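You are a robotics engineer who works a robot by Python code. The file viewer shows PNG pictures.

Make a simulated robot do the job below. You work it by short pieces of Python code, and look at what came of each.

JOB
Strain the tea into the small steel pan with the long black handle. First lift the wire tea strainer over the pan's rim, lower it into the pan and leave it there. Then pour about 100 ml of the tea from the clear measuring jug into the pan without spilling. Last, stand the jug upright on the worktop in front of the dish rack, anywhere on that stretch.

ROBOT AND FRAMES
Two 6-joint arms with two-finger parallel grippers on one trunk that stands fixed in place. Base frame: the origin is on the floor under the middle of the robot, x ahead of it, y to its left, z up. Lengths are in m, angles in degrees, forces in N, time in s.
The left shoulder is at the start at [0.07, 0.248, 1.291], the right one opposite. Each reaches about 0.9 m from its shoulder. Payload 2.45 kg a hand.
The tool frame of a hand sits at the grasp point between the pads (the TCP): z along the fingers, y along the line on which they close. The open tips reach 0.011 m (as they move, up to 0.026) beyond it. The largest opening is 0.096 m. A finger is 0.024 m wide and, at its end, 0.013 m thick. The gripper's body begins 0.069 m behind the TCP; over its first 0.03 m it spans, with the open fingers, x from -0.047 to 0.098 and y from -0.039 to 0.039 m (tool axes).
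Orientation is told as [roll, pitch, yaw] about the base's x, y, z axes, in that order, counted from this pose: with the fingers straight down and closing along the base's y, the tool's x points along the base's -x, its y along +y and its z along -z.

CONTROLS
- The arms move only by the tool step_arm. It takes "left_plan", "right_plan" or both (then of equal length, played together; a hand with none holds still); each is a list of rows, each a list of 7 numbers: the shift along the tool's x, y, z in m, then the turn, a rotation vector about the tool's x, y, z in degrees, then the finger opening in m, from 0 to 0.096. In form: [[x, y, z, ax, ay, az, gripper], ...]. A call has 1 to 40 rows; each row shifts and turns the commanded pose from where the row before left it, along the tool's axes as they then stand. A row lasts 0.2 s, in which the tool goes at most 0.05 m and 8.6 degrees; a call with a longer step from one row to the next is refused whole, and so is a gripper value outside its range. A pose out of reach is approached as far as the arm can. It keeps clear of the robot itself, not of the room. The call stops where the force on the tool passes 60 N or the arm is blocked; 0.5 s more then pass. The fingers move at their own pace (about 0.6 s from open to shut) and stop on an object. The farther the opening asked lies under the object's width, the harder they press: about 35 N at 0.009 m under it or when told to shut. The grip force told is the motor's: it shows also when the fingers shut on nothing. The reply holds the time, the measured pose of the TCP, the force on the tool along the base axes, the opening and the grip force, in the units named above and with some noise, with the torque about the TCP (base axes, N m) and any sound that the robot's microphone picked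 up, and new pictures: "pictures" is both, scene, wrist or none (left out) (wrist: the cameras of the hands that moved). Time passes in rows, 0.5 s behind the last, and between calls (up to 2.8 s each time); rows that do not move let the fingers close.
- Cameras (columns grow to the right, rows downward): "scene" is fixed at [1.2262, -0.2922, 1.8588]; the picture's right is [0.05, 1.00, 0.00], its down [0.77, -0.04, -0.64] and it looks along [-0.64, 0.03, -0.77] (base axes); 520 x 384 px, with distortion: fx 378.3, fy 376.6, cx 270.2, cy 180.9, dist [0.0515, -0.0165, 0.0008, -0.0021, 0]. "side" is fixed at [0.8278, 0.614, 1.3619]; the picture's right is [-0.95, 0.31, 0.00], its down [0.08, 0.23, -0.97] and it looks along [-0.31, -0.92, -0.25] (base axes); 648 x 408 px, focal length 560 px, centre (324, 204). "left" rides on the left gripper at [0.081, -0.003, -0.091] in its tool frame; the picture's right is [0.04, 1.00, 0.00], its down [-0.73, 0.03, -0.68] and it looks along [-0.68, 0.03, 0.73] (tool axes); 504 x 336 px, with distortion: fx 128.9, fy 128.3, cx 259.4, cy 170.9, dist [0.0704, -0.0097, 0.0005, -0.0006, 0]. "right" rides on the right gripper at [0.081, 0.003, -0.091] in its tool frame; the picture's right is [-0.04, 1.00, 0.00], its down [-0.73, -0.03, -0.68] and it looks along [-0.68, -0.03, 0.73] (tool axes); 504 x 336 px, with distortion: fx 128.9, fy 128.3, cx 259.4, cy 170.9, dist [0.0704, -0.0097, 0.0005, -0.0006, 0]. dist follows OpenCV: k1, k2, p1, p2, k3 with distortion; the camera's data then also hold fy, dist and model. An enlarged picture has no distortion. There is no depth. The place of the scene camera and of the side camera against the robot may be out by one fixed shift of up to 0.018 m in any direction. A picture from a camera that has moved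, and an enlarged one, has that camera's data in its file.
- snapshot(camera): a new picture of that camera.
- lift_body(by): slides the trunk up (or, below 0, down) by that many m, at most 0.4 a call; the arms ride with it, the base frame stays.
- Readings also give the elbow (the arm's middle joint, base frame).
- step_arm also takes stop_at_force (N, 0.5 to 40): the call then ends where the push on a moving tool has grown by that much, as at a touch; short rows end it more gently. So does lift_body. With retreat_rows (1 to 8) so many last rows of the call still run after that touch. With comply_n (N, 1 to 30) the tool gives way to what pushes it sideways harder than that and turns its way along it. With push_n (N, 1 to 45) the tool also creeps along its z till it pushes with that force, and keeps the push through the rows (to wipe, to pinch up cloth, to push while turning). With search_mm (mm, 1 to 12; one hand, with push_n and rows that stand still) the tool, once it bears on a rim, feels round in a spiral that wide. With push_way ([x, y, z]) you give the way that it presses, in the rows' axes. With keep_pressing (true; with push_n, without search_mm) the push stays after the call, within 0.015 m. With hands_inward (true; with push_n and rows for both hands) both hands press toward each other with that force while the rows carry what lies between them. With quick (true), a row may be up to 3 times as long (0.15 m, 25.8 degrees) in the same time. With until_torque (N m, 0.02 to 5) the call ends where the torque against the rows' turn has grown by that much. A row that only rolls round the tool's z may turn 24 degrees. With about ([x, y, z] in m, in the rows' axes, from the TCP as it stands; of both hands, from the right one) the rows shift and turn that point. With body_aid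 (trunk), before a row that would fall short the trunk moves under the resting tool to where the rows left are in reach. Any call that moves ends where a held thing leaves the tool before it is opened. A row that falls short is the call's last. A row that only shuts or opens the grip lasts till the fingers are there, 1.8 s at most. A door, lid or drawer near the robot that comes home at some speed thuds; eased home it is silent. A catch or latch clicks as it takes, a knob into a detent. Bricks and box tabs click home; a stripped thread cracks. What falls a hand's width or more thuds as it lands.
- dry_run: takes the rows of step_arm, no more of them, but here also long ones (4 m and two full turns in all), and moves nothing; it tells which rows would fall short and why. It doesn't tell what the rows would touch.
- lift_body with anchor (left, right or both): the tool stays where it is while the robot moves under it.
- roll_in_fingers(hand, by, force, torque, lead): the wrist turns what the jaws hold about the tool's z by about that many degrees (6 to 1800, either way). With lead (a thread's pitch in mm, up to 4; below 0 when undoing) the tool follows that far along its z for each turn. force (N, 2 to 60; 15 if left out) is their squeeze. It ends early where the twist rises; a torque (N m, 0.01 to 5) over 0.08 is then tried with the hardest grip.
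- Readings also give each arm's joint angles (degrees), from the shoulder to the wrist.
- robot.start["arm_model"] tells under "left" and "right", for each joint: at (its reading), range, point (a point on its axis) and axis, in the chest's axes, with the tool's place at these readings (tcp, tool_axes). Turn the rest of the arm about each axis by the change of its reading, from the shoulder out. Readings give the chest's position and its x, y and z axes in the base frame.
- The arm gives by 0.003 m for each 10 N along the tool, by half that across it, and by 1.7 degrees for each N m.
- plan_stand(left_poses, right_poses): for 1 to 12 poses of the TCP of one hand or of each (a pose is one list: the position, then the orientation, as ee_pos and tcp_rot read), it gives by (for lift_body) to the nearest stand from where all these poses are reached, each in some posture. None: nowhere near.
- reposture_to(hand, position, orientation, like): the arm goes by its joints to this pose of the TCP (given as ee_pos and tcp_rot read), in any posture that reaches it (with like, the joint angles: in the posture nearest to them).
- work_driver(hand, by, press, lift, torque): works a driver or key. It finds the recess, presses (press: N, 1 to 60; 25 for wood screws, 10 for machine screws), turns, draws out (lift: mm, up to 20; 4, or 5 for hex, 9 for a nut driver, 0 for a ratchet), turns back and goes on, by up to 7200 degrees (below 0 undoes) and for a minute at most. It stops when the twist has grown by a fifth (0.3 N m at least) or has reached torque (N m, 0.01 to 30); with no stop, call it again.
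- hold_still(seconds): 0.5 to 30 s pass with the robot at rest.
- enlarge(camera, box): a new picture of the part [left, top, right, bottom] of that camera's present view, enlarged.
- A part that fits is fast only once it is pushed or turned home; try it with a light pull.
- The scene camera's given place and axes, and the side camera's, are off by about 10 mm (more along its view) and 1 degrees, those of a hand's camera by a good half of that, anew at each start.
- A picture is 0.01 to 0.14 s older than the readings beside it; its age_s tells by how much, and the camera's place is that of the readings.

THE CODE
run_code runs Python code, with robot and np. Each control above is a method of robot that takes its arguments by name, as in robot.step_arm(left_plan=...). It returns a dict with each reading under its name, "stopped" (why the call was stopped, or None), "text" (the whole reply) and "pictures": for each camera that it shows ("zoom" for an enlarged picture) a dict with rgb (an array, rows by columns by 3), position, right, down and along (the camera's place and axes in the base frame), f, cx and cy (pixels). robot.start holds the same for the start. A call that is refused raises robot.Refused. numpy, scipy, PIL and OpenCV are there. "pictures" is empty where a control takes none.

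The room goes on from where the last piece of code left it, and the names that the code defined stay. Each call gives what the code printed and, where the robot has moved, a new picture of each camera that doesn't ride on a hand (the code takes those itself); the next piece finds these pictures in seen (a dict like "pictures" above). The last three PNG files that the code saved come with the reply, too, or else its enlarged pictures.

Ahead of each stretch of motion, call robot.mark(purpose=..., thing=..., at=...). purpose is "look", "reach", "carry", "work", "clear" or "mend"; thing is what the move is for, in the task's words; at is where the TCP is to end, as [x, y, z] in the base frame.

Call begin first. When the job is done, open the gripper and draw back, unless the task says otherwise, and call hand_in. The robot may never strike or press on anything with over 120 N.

Request:
begin()

```text
The code runs in /workdir/runs/start0.
time_s: 0.0
left_ee_pos: [0.5632, 0.2472, 1.2652]
left_tcp_rot: [0.0, 0.1, 0.0]
left_contact_force: [-1.3, 0.3, 0.0]
left_moment: [-0.02, 0.04, 0.0]
left_gripper_width: 0.096
left_grasp_force: 0.1
left_joint angles: [151.8, 0.0, 0.0, 92.6, 0.0, -59.0, 0.0]
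left_elbow: [0.2759, 0.2499, 1.6081]
right_ee_pos: [0.5635, -0.2482, 1.1892]
right_tcp_rot: [0.1, 0.0, 0.0]
right_contact_force: [0.6, -0.8, 0.1]
right_moment: [-0.02, -0.01, 0.01]
right_gripper_width: 0.0957
right_grasp_force: 0.1
right_joint angles: [145.8, 0.0, 0.0, 98.0, 0.0, -47.6, 0.0]
right_elbow: [0.3098, -0.2503, 1.5829]
trunk travel left (down, up): [-0.775, 0.065]
chest position: [0.0051, -0.0002, 1.2909]
chest axes: [[1.0, 0.0, -0.0039], [0.0, 1.0, 0.0], [0.0039, 0.0, 1.0]]
at 0 s; pictures: scene, side
```

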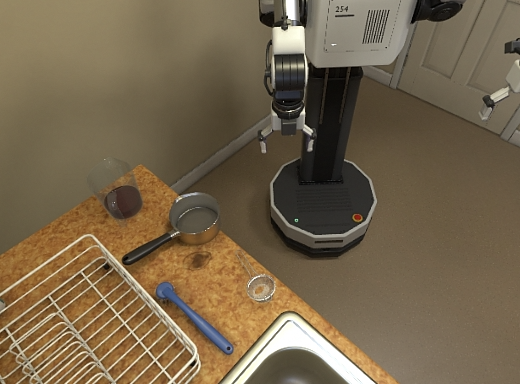

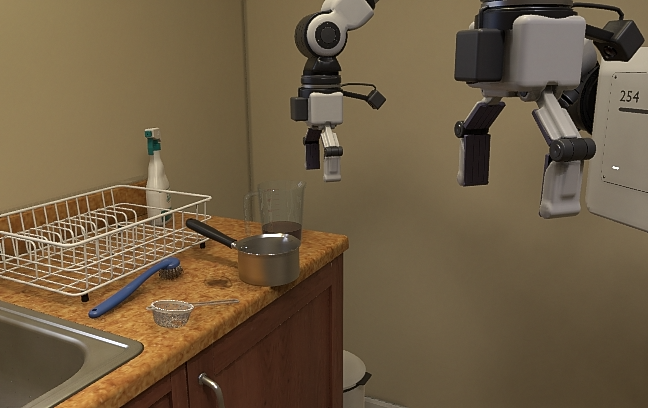

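```python
import numpy as np, cv2, json
from PIL import Image
print(robot.start.keys())
for k,v in robot.start['pictures'].items():
    print(k,{kk:(vv if kk!='rgb' else vv.shape) for kk,vv in v.items()})
print(robot.start['arm_model'])
def save(p,name): Image.fromarray(p['rgb'].astype(np.uint8)).save(name)
Z={}
r=robot.enlarge(camera='scene',box=[70,140,300,320]); Z['s0']=r['pictures']['zoom']; save(Z['s0'],'a.png')
print({kk:(vv if kk!='rgb' else vv.shape) for kk,vv in Z['s0'].items()})
r=robot.enlarge(camera='side',box=[130,160,370,340]); Z['d0']=r['pictures']['zoom']; save(Z['d0'],'b.png')
print({kk:(vv if kk!='rgb' else vv.shape) for kk,vv in Z['d0'].items()})
```

```text
dict_keys(['stopped', 'text', 'time_s', 'left_ee_pos', 'left_tcp_rot', 'left_contact_force', 'left_moment', 'left_gripper_width', 'left_grasp_force', 'left_joint angles', 'left_elbow', 'right_ee_pos', 'right_tcp_rot', 'right_contact_force', 'right_moment', 'right_gripper_width', 'right_grasp_force', 'right_joint angles', 'right_elbow', 'trunk travel left (down, up)', 'chest position', 'chest axes', 'pictures', 'arm_model'])
scene {'position': array([ 1.2262, -0.2922,  1.8588]), 'right': array([0.0458, 0.9989, 0.    ]), 'down': array([ 0.7701, -0.0353, -0.637 ]), 'along': array([-0.6363,  0.0292, -0.7709]), 'f': 378.3, 'cx': 270.2, 'cy': 180.9, 'fy': 376.6, 'dist': array([ 0.0515, -0.0165,  0.0008, -0.0021,  0.    ]), 'model': 'radial', 'age_s': 0.03, 'rgb': (384, 520, 3)}
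right {'position': array([ 0.4819, -0.2463,  1.2795]), 'right': array([4.080e-02, 9.992e-01, 4.000e-04]), 'down': array([ 0.7328, -0.0302,  0.6797]), 'along': array([ 0.6792, -0.0274, -0.7335]), 'f': 128.9, 'cx': 259.4, 'cy': 170.9, 'fy': 128.3, 'dist': array([ 0.0704, -0.0097,  0.0005, -0.0006,  0.    ]), 'model': 'radial', 'age_s': 0.03, 'rgb': (336, 504, 3)}
left {'position': array([0.4839, 0.2445, 1.3558]), 'right': array([-4.070e-02,  9.992e-01,  5.000e-04]), 'down': array([0.7348, 0.0295, 0.6776]), 'along': array([ 0.677 ,  0.0279, -0.7355]), 'f': 128.9, 'cx': 259.4, 'cy': 170.9, 'fy': 128.3, 'dist': array([ 0.0704, -0.0097,  0.0005, -0.0006,  0.    ]), 'model': 'radial', 'age_s': 0.046, 'rgb': (336, 504, 3)}
side {'position': array([0.8278, 0.614 , 1.3619]), 'right': array([-0.9492,  0.3147,  0.    ]), 'down': array([ 0.0773,  0.2331, -0.9694]), 'along': array([-0.3051, -0.9201, -0.2456]), 'f': 560.5, 'cx': 324.0, 'cy': 204.0, 'age_s': 0.024, 'rgb': (408, 648, 3)}
{'left': {'at': [151.79, 0.01, 0.0, 92.6, 0.0, -59.03, 0.0], 'range': [[-66.0, 170.0], [-23.0, 147.0], [0.0, 0.0], [2.0, 144.0], [-164.0, 164.0], [-115.0, 115.0], [-172.0, 172.0]], 'point': [[0.0649, 0.1759, 0.0005], [0.0649, 0.2482, 0.0005], [0.1178, 0.2483, 0.1001], [0.2686, 0.2483, 0.3178], [0.3701, 0.2483, 0.2938], [0.5523, 0.2483, 0.1862], [0.5527, 0.2483, 0.1312]], 'axis': [[0.0, -1.0, 0.0], [-0.8831, 0.0, 0.4692], [0.0, 0.0, 0.0], [0.0, 1.0, -0.0001], [-0.8609, 0.0, 0.5087], [0.0, -1.0, 0.0], [-0.0069, 0.0, 1.0]], 'slides': [False, False, False, False, False, False, False], 'tcp': [0.5537, 0.2483, -0.0204], 'tool_axes': [[-1.0, 0.0, -0.0069], [0.0, 1.0, 0.0], [0.0069, 0.0, -1.0]]}, 'right': {'at': [145.81, 0.0, 0.0, 97.98, -0.03, -47.6, 0.02], 'range': [[-66.0, 170.0], [-23.0, 147.0], [0.0, 0.0],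 [2.0, 144.0], [-164.0, 164.0], [-115.0, 115.0], [-172.0, 172.0]], 'point': [[0.0649, -0.1759, 0.0005], [0.0649, -0.2482, 0.0005], [0.1279, -0.2482, 0.094], [0.3006, -0.2482, 0.2949], [0.3954, -0.2482, 0.2514], [0.5528, -0.2482, 0.1099], [0.5532, -0.2483, 0.0549]], 'axis': [[0.0, -1.0, 0.0], [0.8294, 0.0, -0.5586], [0.0, 0.0, 0.0], [0.0, 1.0, 0.0], [0.7438, 0.0, -0.6684], [0.0003, -1.0, 0.0003], [0.0079, -0.0003, -1.0]], 'slides': [False, False, False, False, False, False, False], 'tcp': [0.5544, -0.2483, -0.0967], 'tool_axes': [[-1.0, 0.0, -0.0079], [0.0, 1.0, -0.0003], [0.0079, -0.0003, -1.0]]}}
{'position': array([ 1.2262, -0.2922,  1.8588]), 'right': array([0.0458, 0.9989, 0.    ]), 'down': array([ 0.7701, -0.0353, -0.637 ]), 'along': array([-0.6363,  0.0292, -0.7709]), 'f': 810.5, 'cx': 439.0, 'cy': 87.9, 'age_s': 0.03, 'rgb': (385, 520, 3)}
{'position': array([0.8278, 0.614 , 1.3619]), 'right': array([-0.9492,  0.3147,  0.    ]), 'down': array([ 0.0773,  0.2331, -0.9694]), 'along': array([-0.3051, -0.9201, -0.2456]), 'f': 1270.4, 'cx': 491.7, 'cy': 99.7, 'age_s': 0.024, 'rgb': (408, 648, 3)}
at 0 s; pictures: a.png, b.png
```

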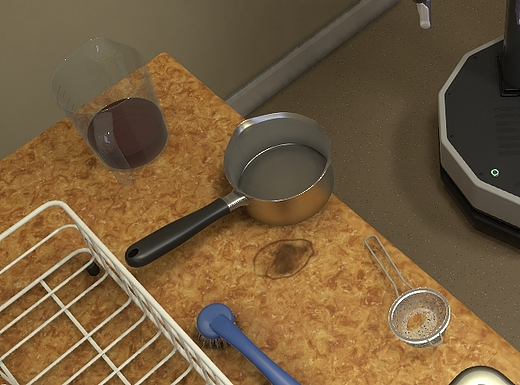

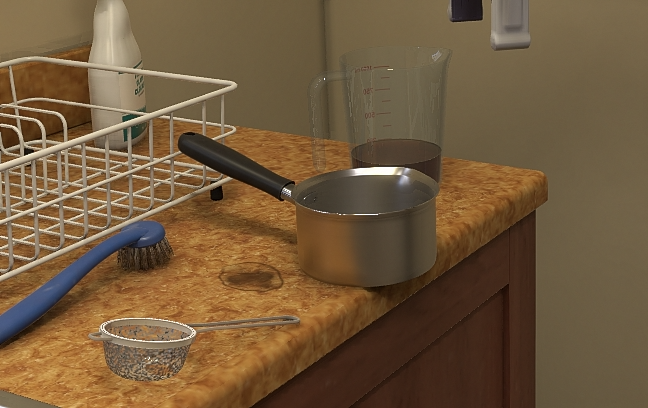

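```python
def zoom(cam,box,name,key=None,scale=1):
    r=robot.enlarge(camera=cam,box=box); p=r['pictures']['zoom']
    Z[key or name]=p
    im=Image.fromarray(p['rgb'].astype(np.uint8))
    if scale!=1: im=im.resize((int(im.width*scale),int(im.height*scale)),Image.LANCZOS)
    im.save(name+'.png'); print(name,p['rgb'].shape,p['f'],p['cx'],p['cy'])
    return p
zoom('scene',[70,148,175,228],'sj',scale=2)
zoom('side',[220,172,340,256],'dj',scale=2)
zoom('scene',[215,240,305,310],'ss',scale=2)
```

```text
sj (385, 520, 3) 1821.2 961.9 158.5
dj (408, 648, 3) 2722.4 537.7 155.4
ss (385, 520, 3) 2090.5 315.7 -326.9
at 0 s; pictures: sj.png, dj.png, ss.png
```

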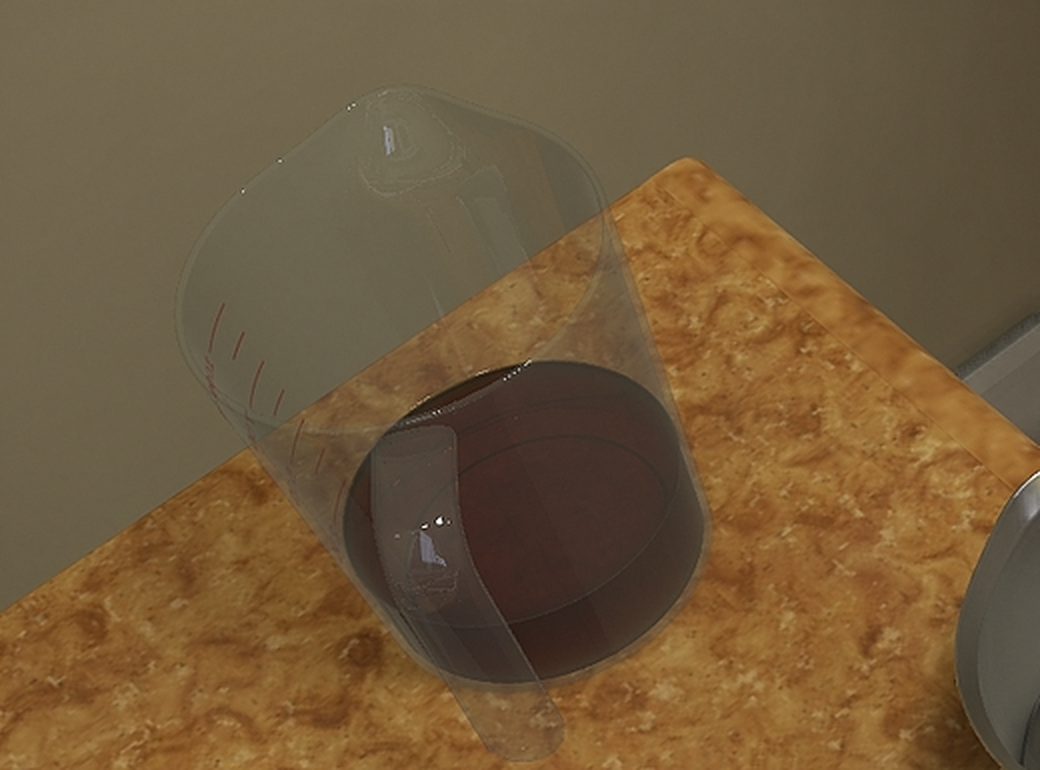

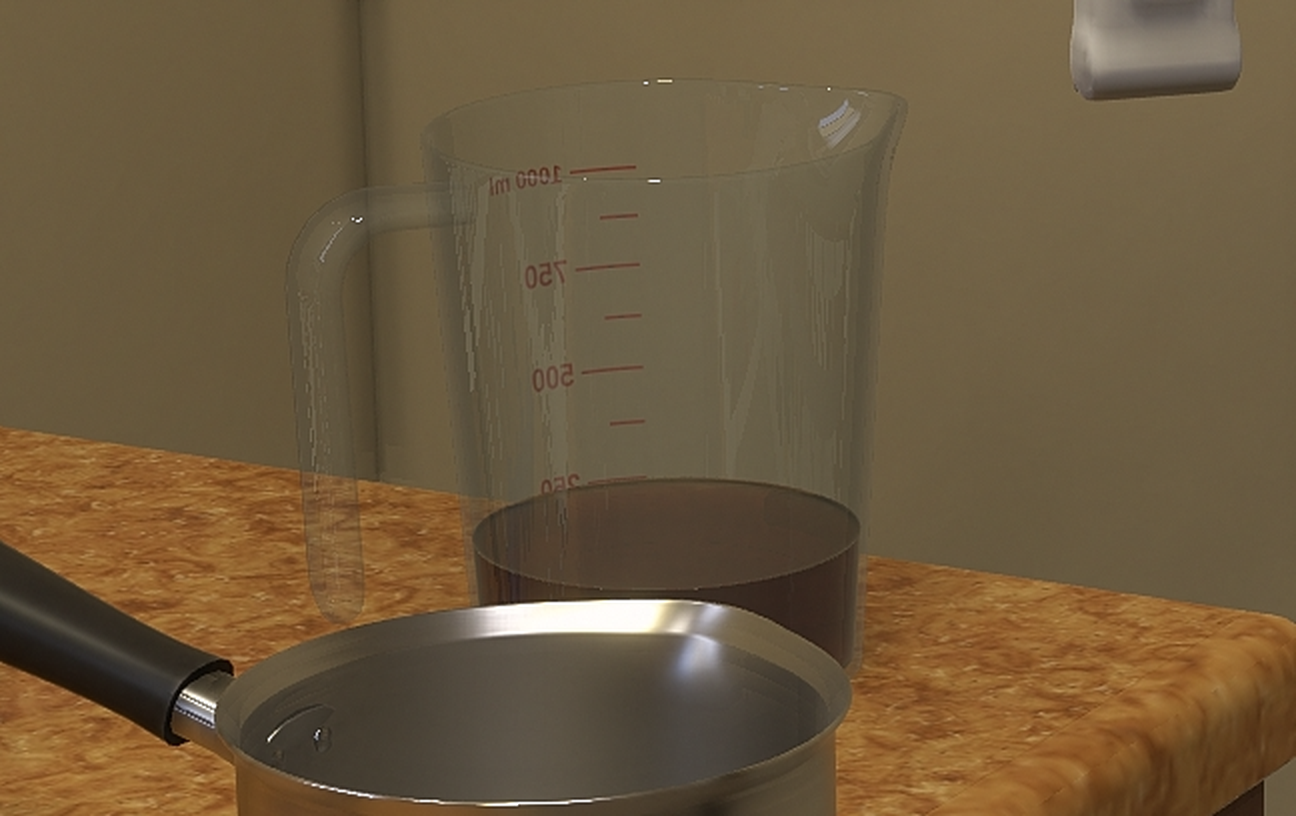

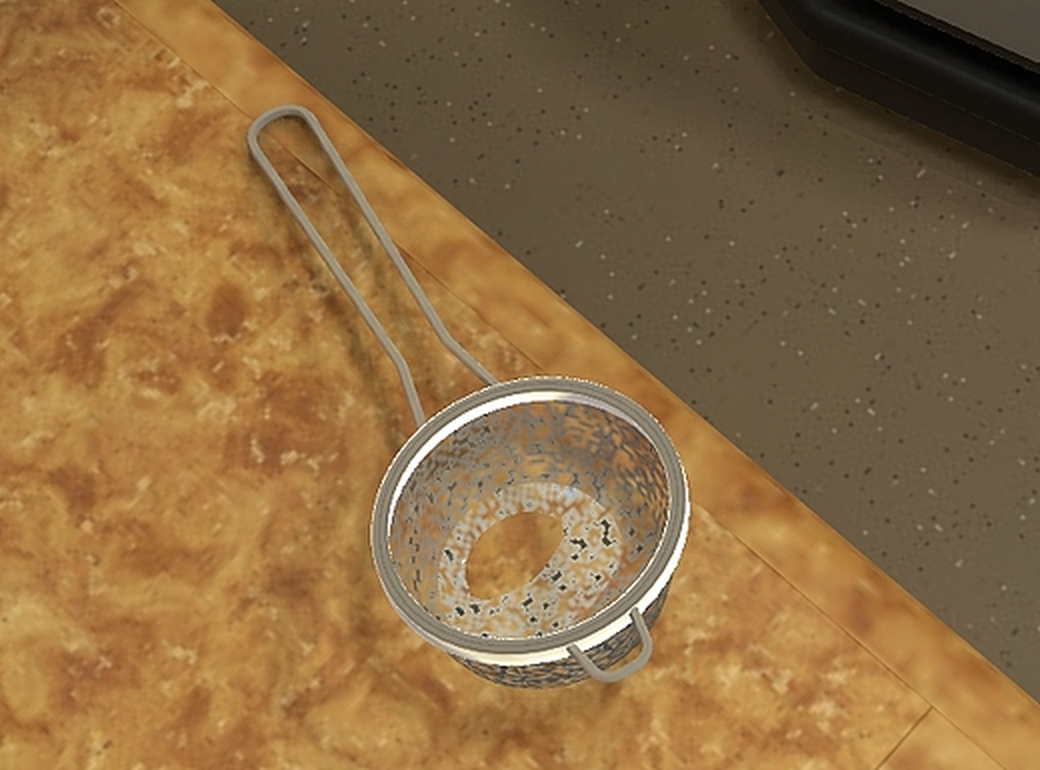

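```python
zoom('side',[140,270,250,340],'ds',scale=2)
zoom('side',[180,205,320,295],'dp',scale=2)
zoom('scene',[115,180,235,272],'sp',scale=2)
```

```text
ds (408, 648, 3) 3266.8 1075.9 -384.7
dp (408, 648, 3) 2540.9 659.5 -4.5
sp (385, 520, 3) 1582.3 654.2 3.8
at 0 s; pictures: ds.png, dp.png, sp.png
```

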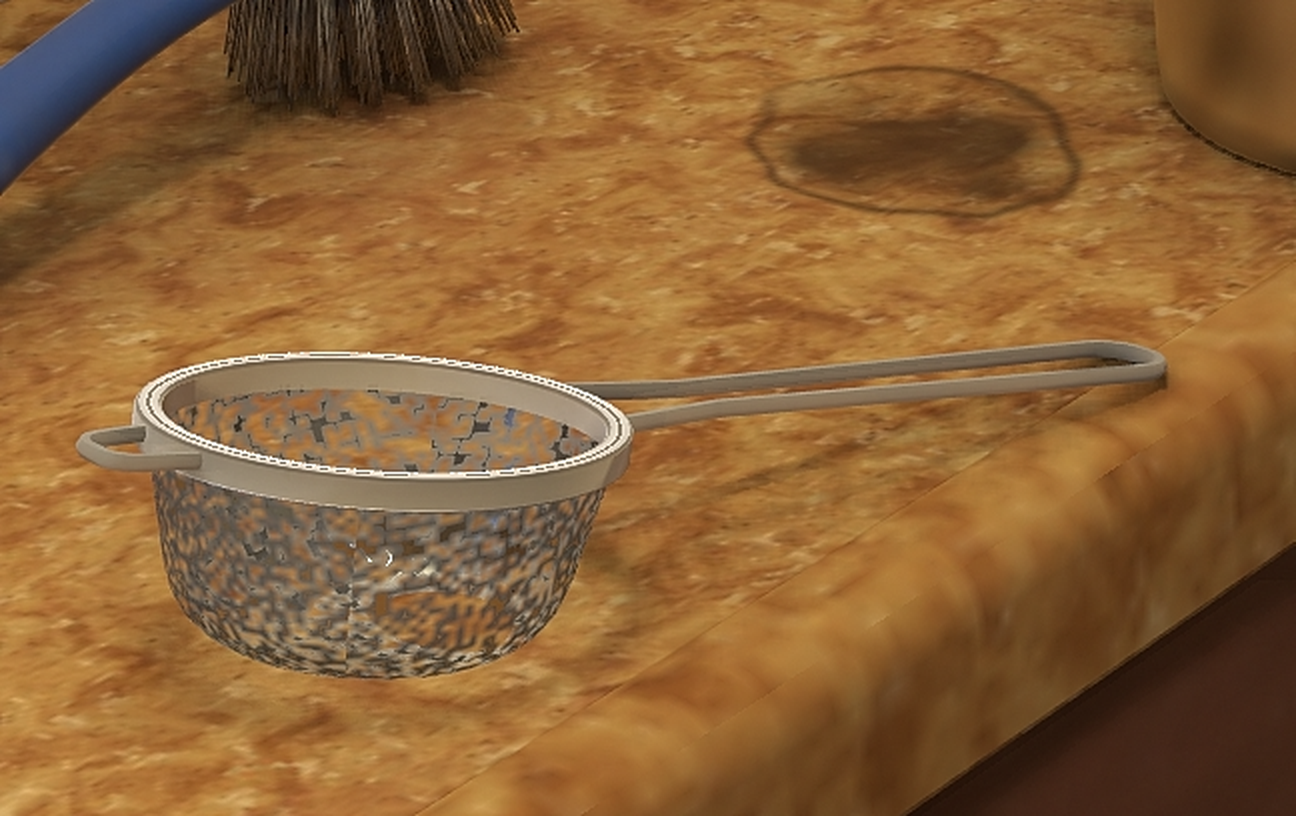

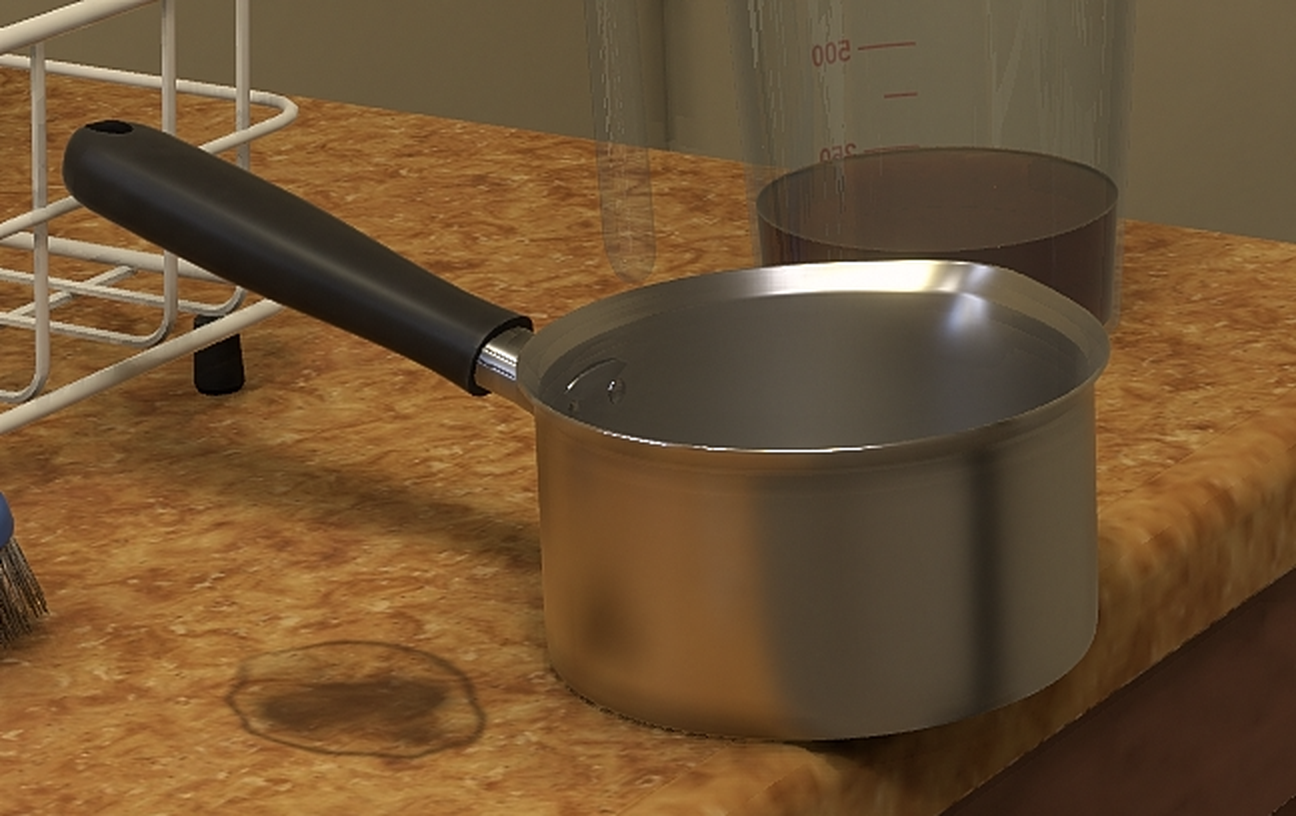

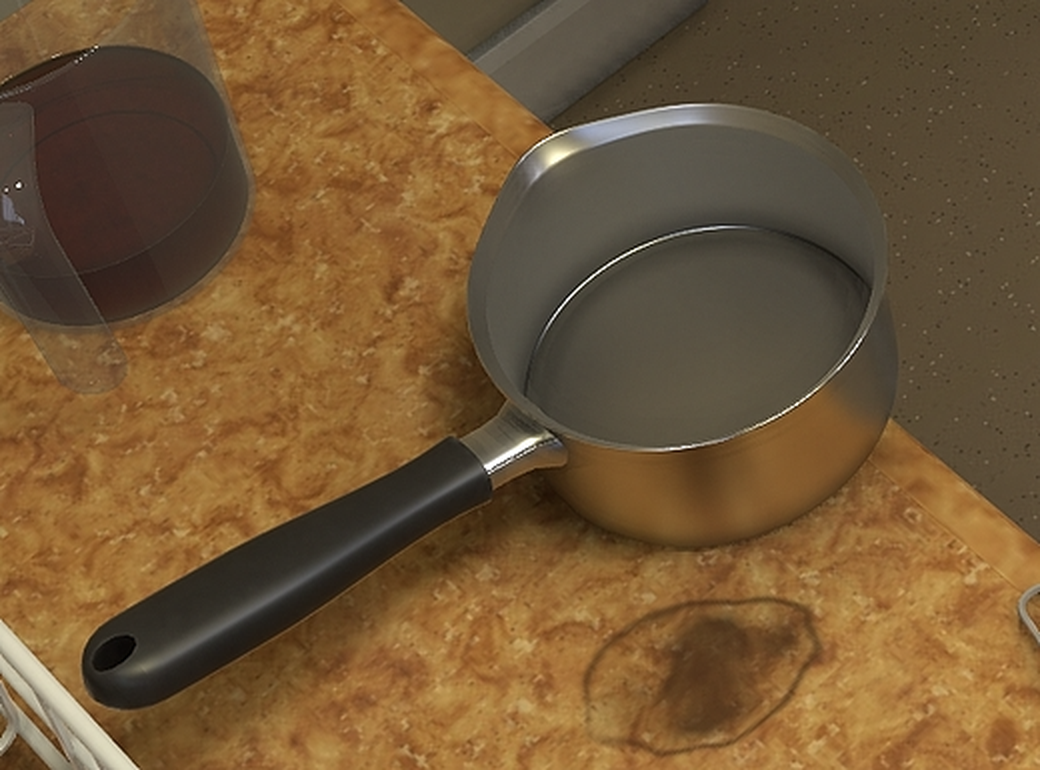

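```python
def ray(p,u,v,s=1):
    u=(u+0.5)/s-0.5; v=(v+0.5)/s-0.5
    if 'dist' in p and p.get('dist') is not None:
        K=np.array([[p['f'],0,p['cx']],[0,p.get('fy',p['f']),p['cy']],[0,0,1.]])
        x,y=cv2.undistortPoints(np.array([[[u,v]]],float),K,np.array(p['dist'],float))[0,0]
    else:
        x=(u-p['cx'])/p['f']; y=(v-p['cy'])/p.get('fy',p['f'])
    d=x*p['right']+y*p['down']+p['along']
    return np.array(p['position'],float),d/np.linalg.norm(d)
def tri(*rays):
    A=np.zeros((3,3));b=np.zeros(3)
    for o,d in rays:
        M=np.eye(3)-np.outer(d,d);A+=M;b+=M@o
    X=np.linalg.solve(A,b)
    return X,[float(np.linalg.norm(np.cross(X-o,d))) for o,d in rays]
def onz(r,z):
    o,d=r; return o+d*(z-o[2])/d[2]
def proj(p,X,s=1):
    X=np.atleast_2d(X)-p['position']
    c=np.stack([X@p['right'],X@p['down'],X@p['along']],1)
    if 'dist' in p and p.get('dist') is not None:
        K=np.array([[p['f'],0,p['cx']],[0,p.get('fy',p['f']),p['cy']],[0,0,1.]])
        uv=cv2.projectPoints(c,np.zeros(3),np.zeros(3),K,np.array(p['dist'],float))[0][:,0]
    else:
        uv=np.stack([p['cx']+p['f']*c[:,0]/c[:,2],p['cy']+p.get('fy',p['f'])*c[:,1]/c[:,2]],1)
    return (uv+0.5)*s-0.5
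np.set_printoptions(precision=4,suppress=True,linewidth=150)
pts={'str_tip':(('ss',273,114),('ds',1150,352)),'str_hook':(('ss',628,672),('ds',88,448)),
'panhole':(('sp',113,652),('dp',108,127)),'stain':(('sp',705,680),('dp',360,705)),
'spout':(('sj',392,87),('dj',905,100)),'jughb':(('sj',527,750),('dj',338,615)),
'str_c':(('ss',530,513),('ds',385,412)),'panc':(('sp',680,277),('dp',813,355)),'corner':(('sj',685,162),('dj',1275,622))}
for k,v in pts.items():
    print(k,*tri(*[ray(Z[a],u,w,2) for a,u,w in v]))
r=robot.snapshot(camera='right'); pr=r['pictures']['right']; Image.fromarray(pr['rgb']).resize((1008,672),Image.LANCZOS).save('r.png')
r=robot.snapshot(camera='left'); pl=r['pictures']['left']; Image.fromarray(pl['rgb']).resize((1008,672),Image.LANCZOS).save('l.png')
```

```text
str_tip [ 0.6854 -0.3602  0.9228] [0.012953476553467165, 0.012953476553467205]
str_hook [ 0.85   -0.279   0.9654] [0.015046473334071686, 0.015046473334071752]
panhole [ 0.7434 -0.6299  1.0131] [0.014161870982290816, 0.01416187098229107]
stain [ 0.7089 -0.4704  0.917 ] [0.014913575496273005, 0.014913575496272972]
spout [ 0.4404 -0.7209  1.0591] [0.010802957023260847, 0.01080295702326062]
jughb [ 0.6037 -0.6821  0.9455] [0.013115741608019779, 0.01311574160801973]
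str_c [ 0.8083 -0.2991  0.9562] [0.0145638013451342, 0.01456380134513402]
panc [ 0.5988 -0.4758  0.9876] [0.012248472888700812, 0.012248472888701036]
corner [ 0.3484 -0.6848  0.9193] [0.009385532748464012, 0.00938553274846415]
at 0 s; pictures: r.png, l.png
```

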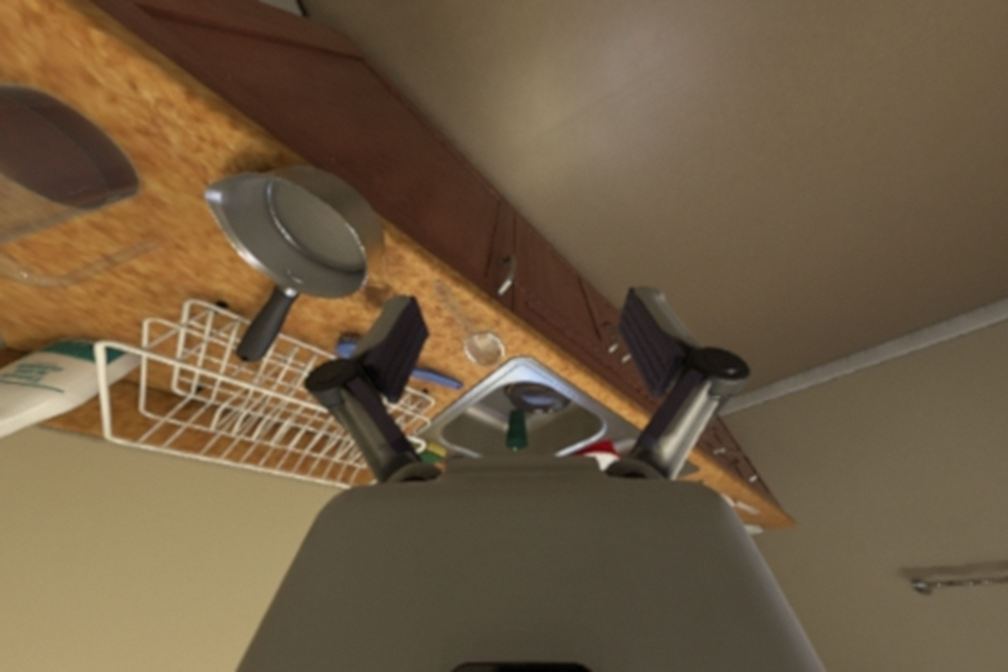

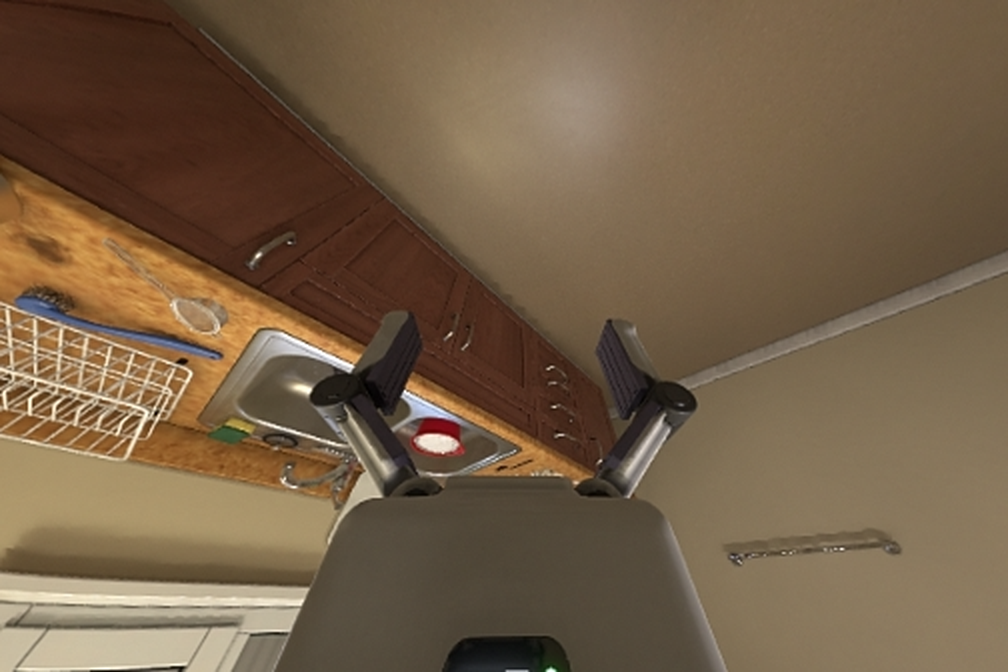

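```python
zoom('side',[270,115,380,190],'dR',scale=2)
zoom('side',[440,110,620,230],'dL',scale=2)
zoom('scene',[245,100,335,166],'sR',scale=2)
```

```text
dR (408, 648, 3) 3049.0 318.6 484.2
dL (408, 648, 3) 1905.7 -376.4 319.6
sR (385, 520, 3) 2186.2 145.4 470.1
at 0 s; pictures: dR.png, dL.png, sR.png
```

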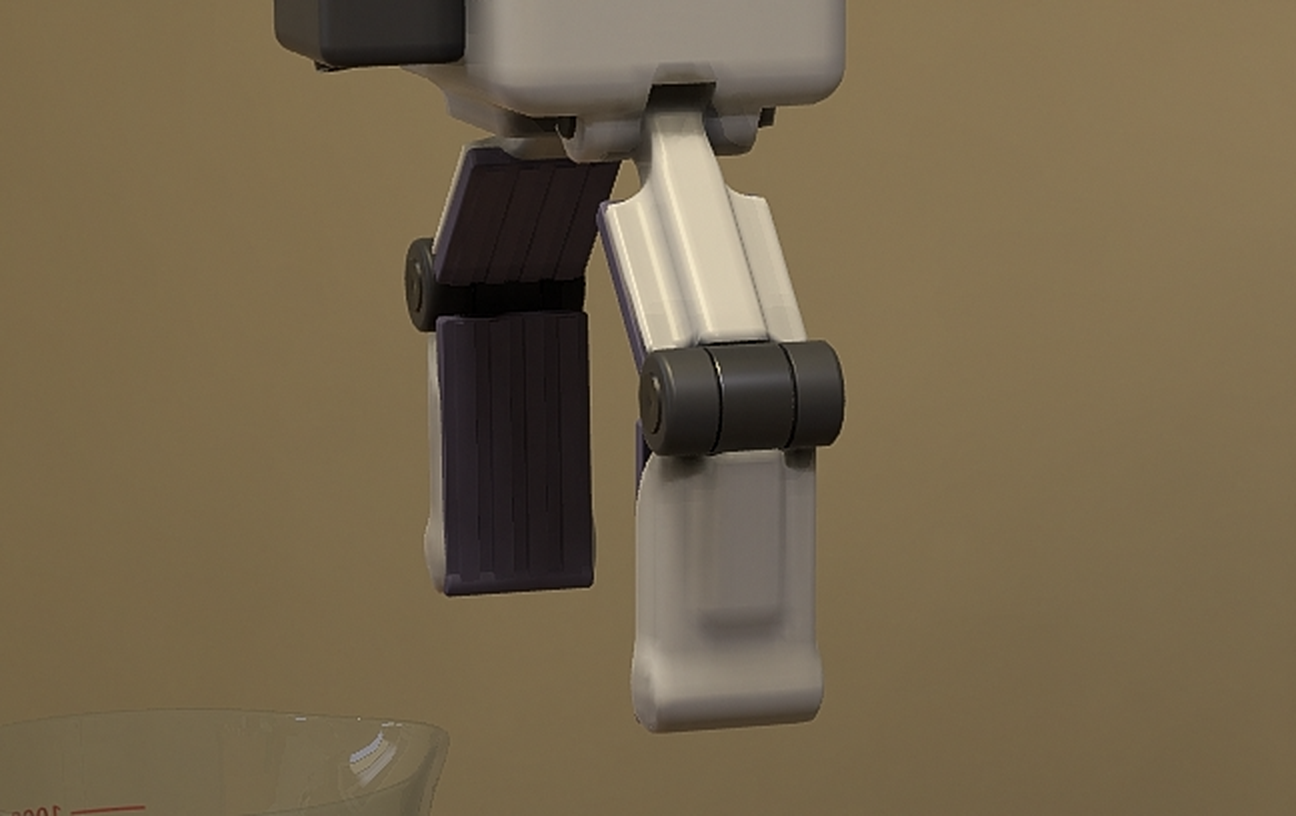

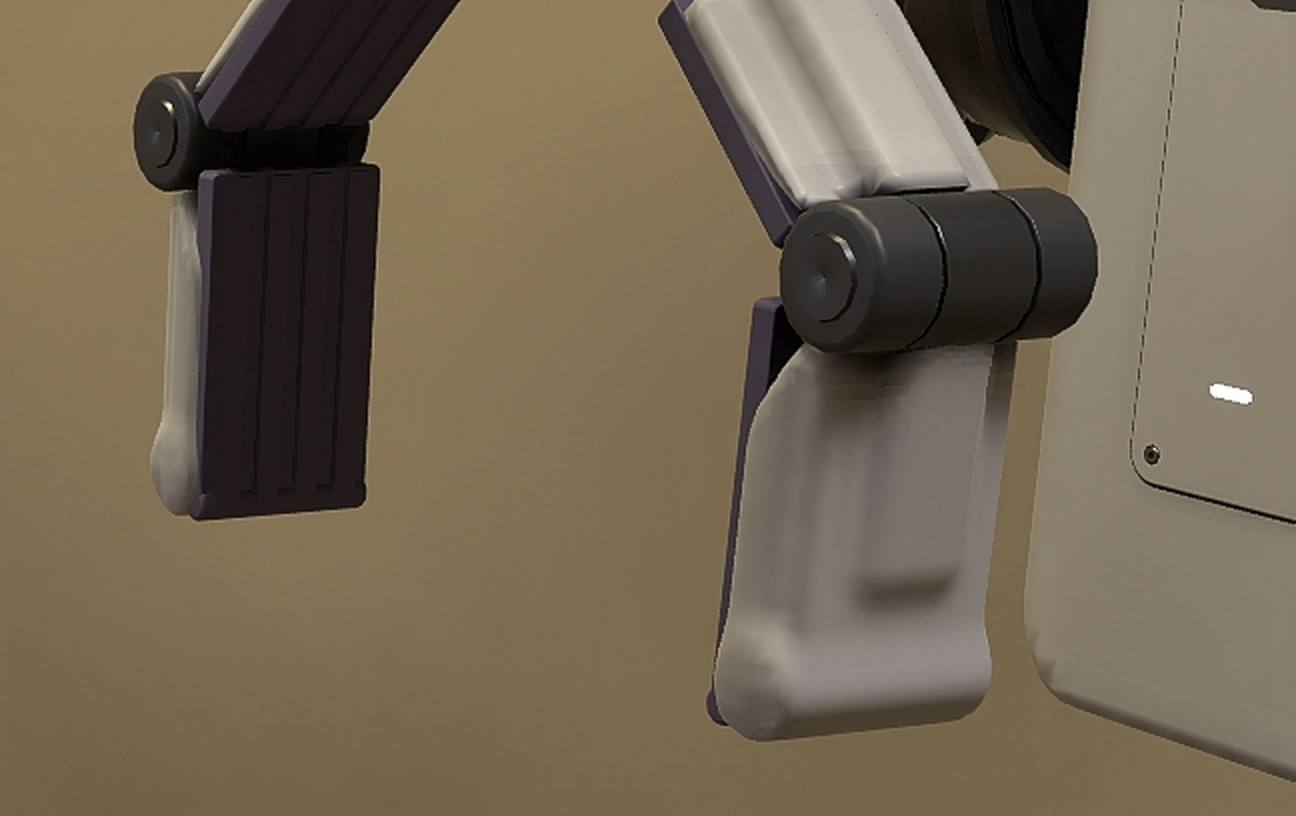

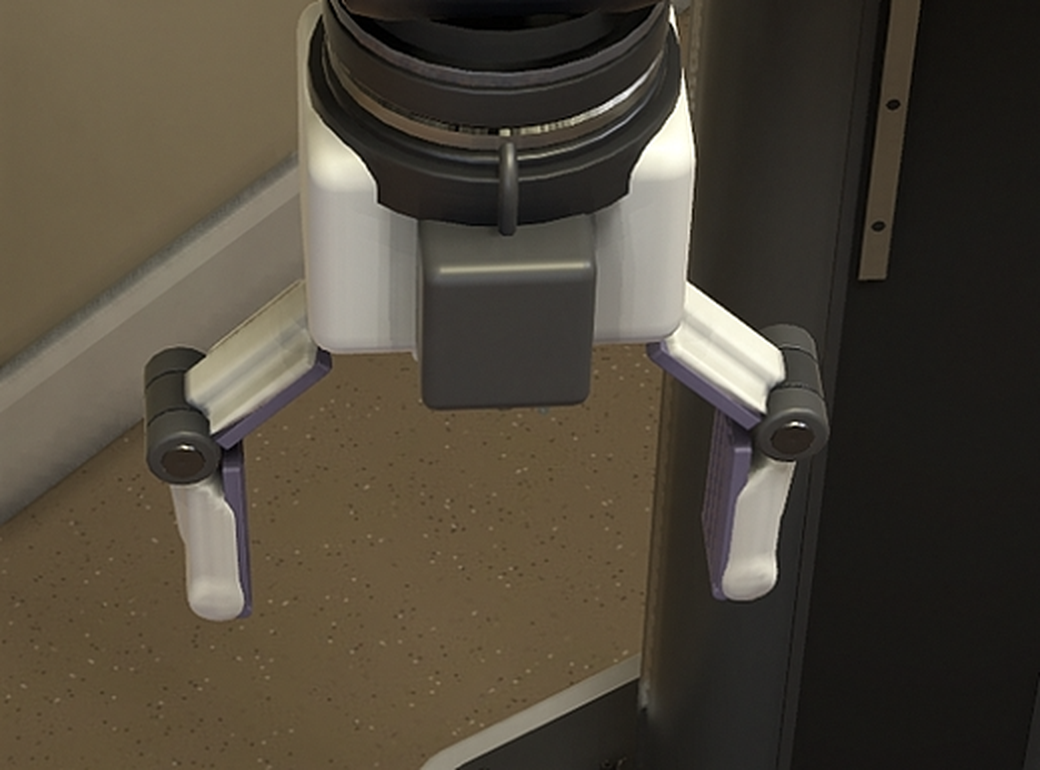

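```python
zoom('scene',[440,65,520,125],'sL',scale=2)
zoom('right',[85,70,215,190],'rp',scale=2)
zoom('right',[190,125,280,195],'rs',scale=2)
```

```text
sL (385, 520, 3) 2432.5 -1072.0 740.9
rp (332, 504, 3) 368.0 541.4 277.5
rs (332, 504, 3) 613.0 364.8 217.0
at 0 s; pictures: sL.png, rp.png, rs.png
```

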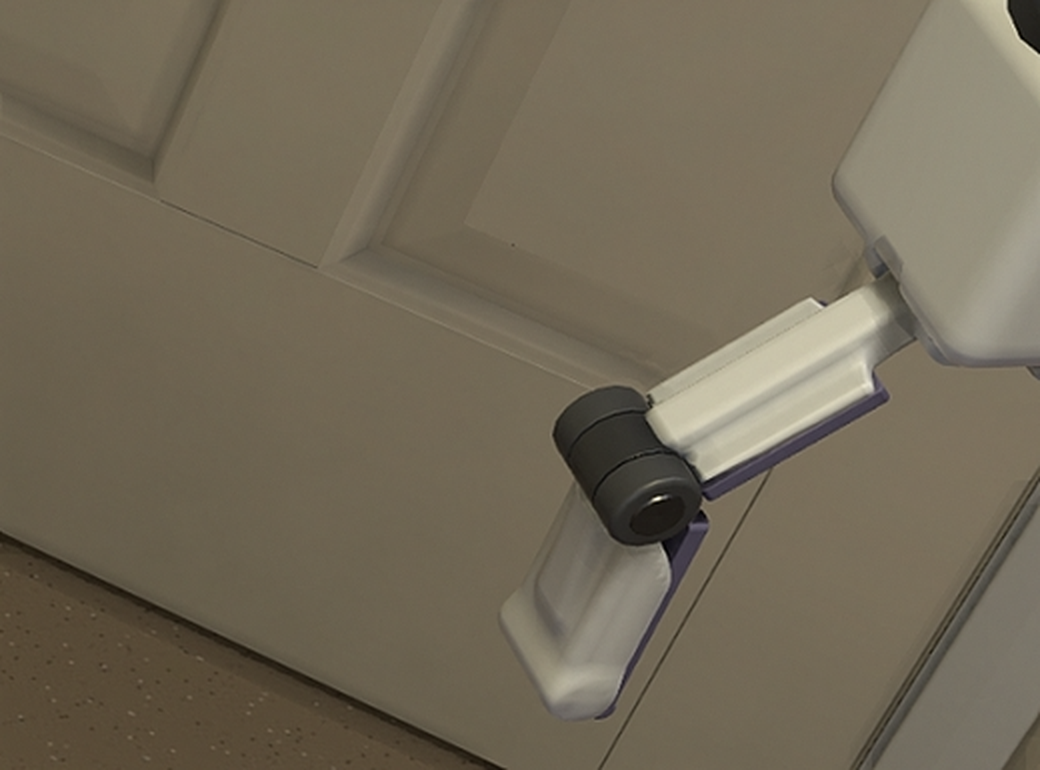

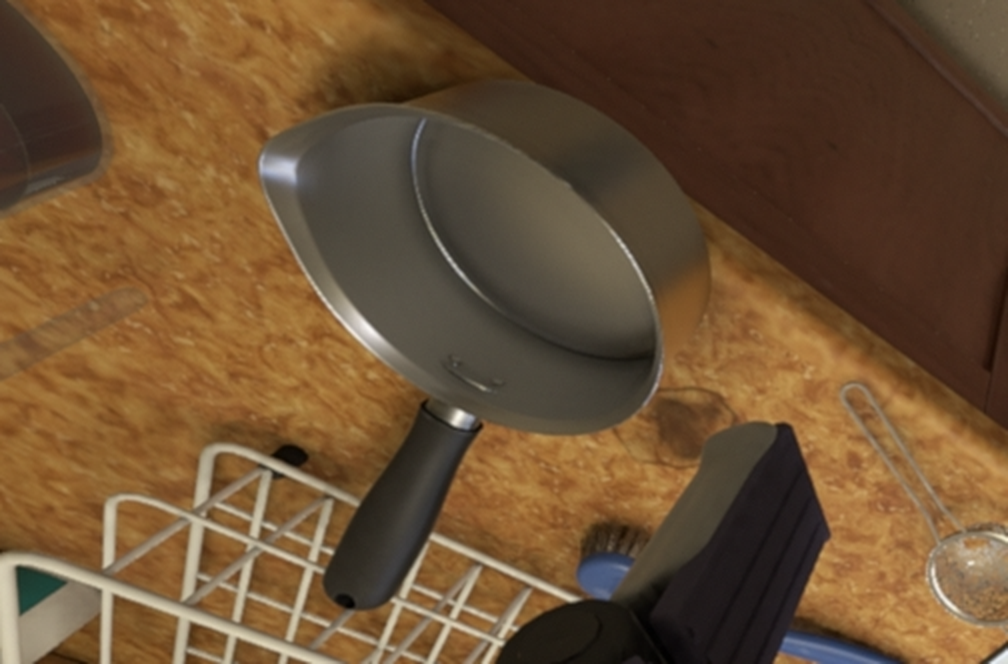

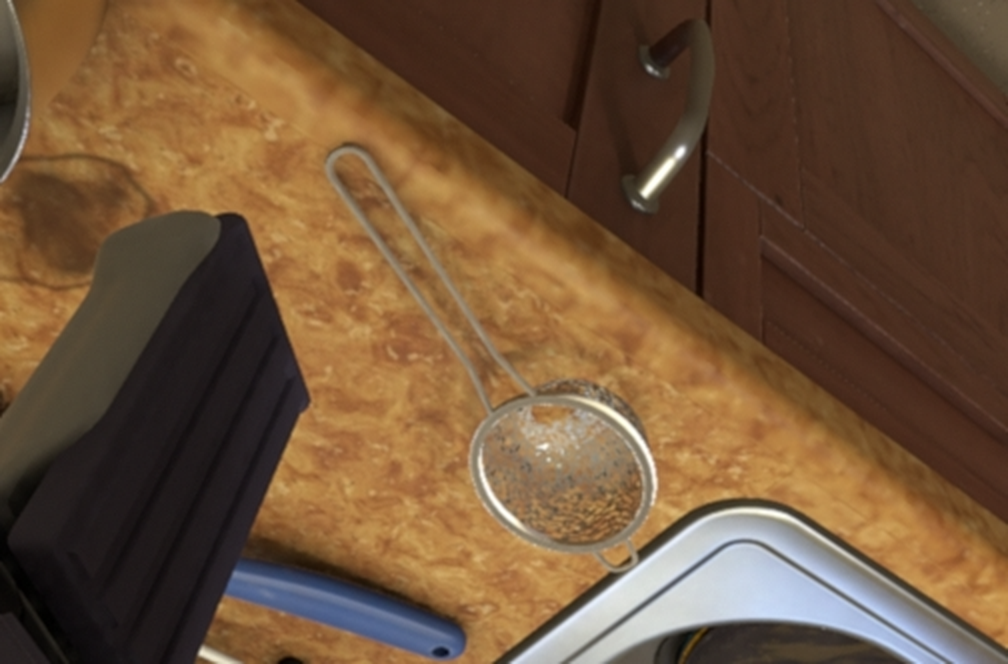

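```python
zoom('left',[5,100,135,200],'ls',scale=2)
zoom('scene',[140,270,310,384],'sb',scale=2)
zoom('side',[60,245,220,365],'db',scale=2)
```

```text
ls (332, 504, 3) 452.3 850.8 234.7
sb (385, 520, 3) 1167.7 397.4 -240.8
db (408, 648, 3) 1905.7 949.6 -139.4
at 0 s; pictures: ls.png, sb.png, db.png
```

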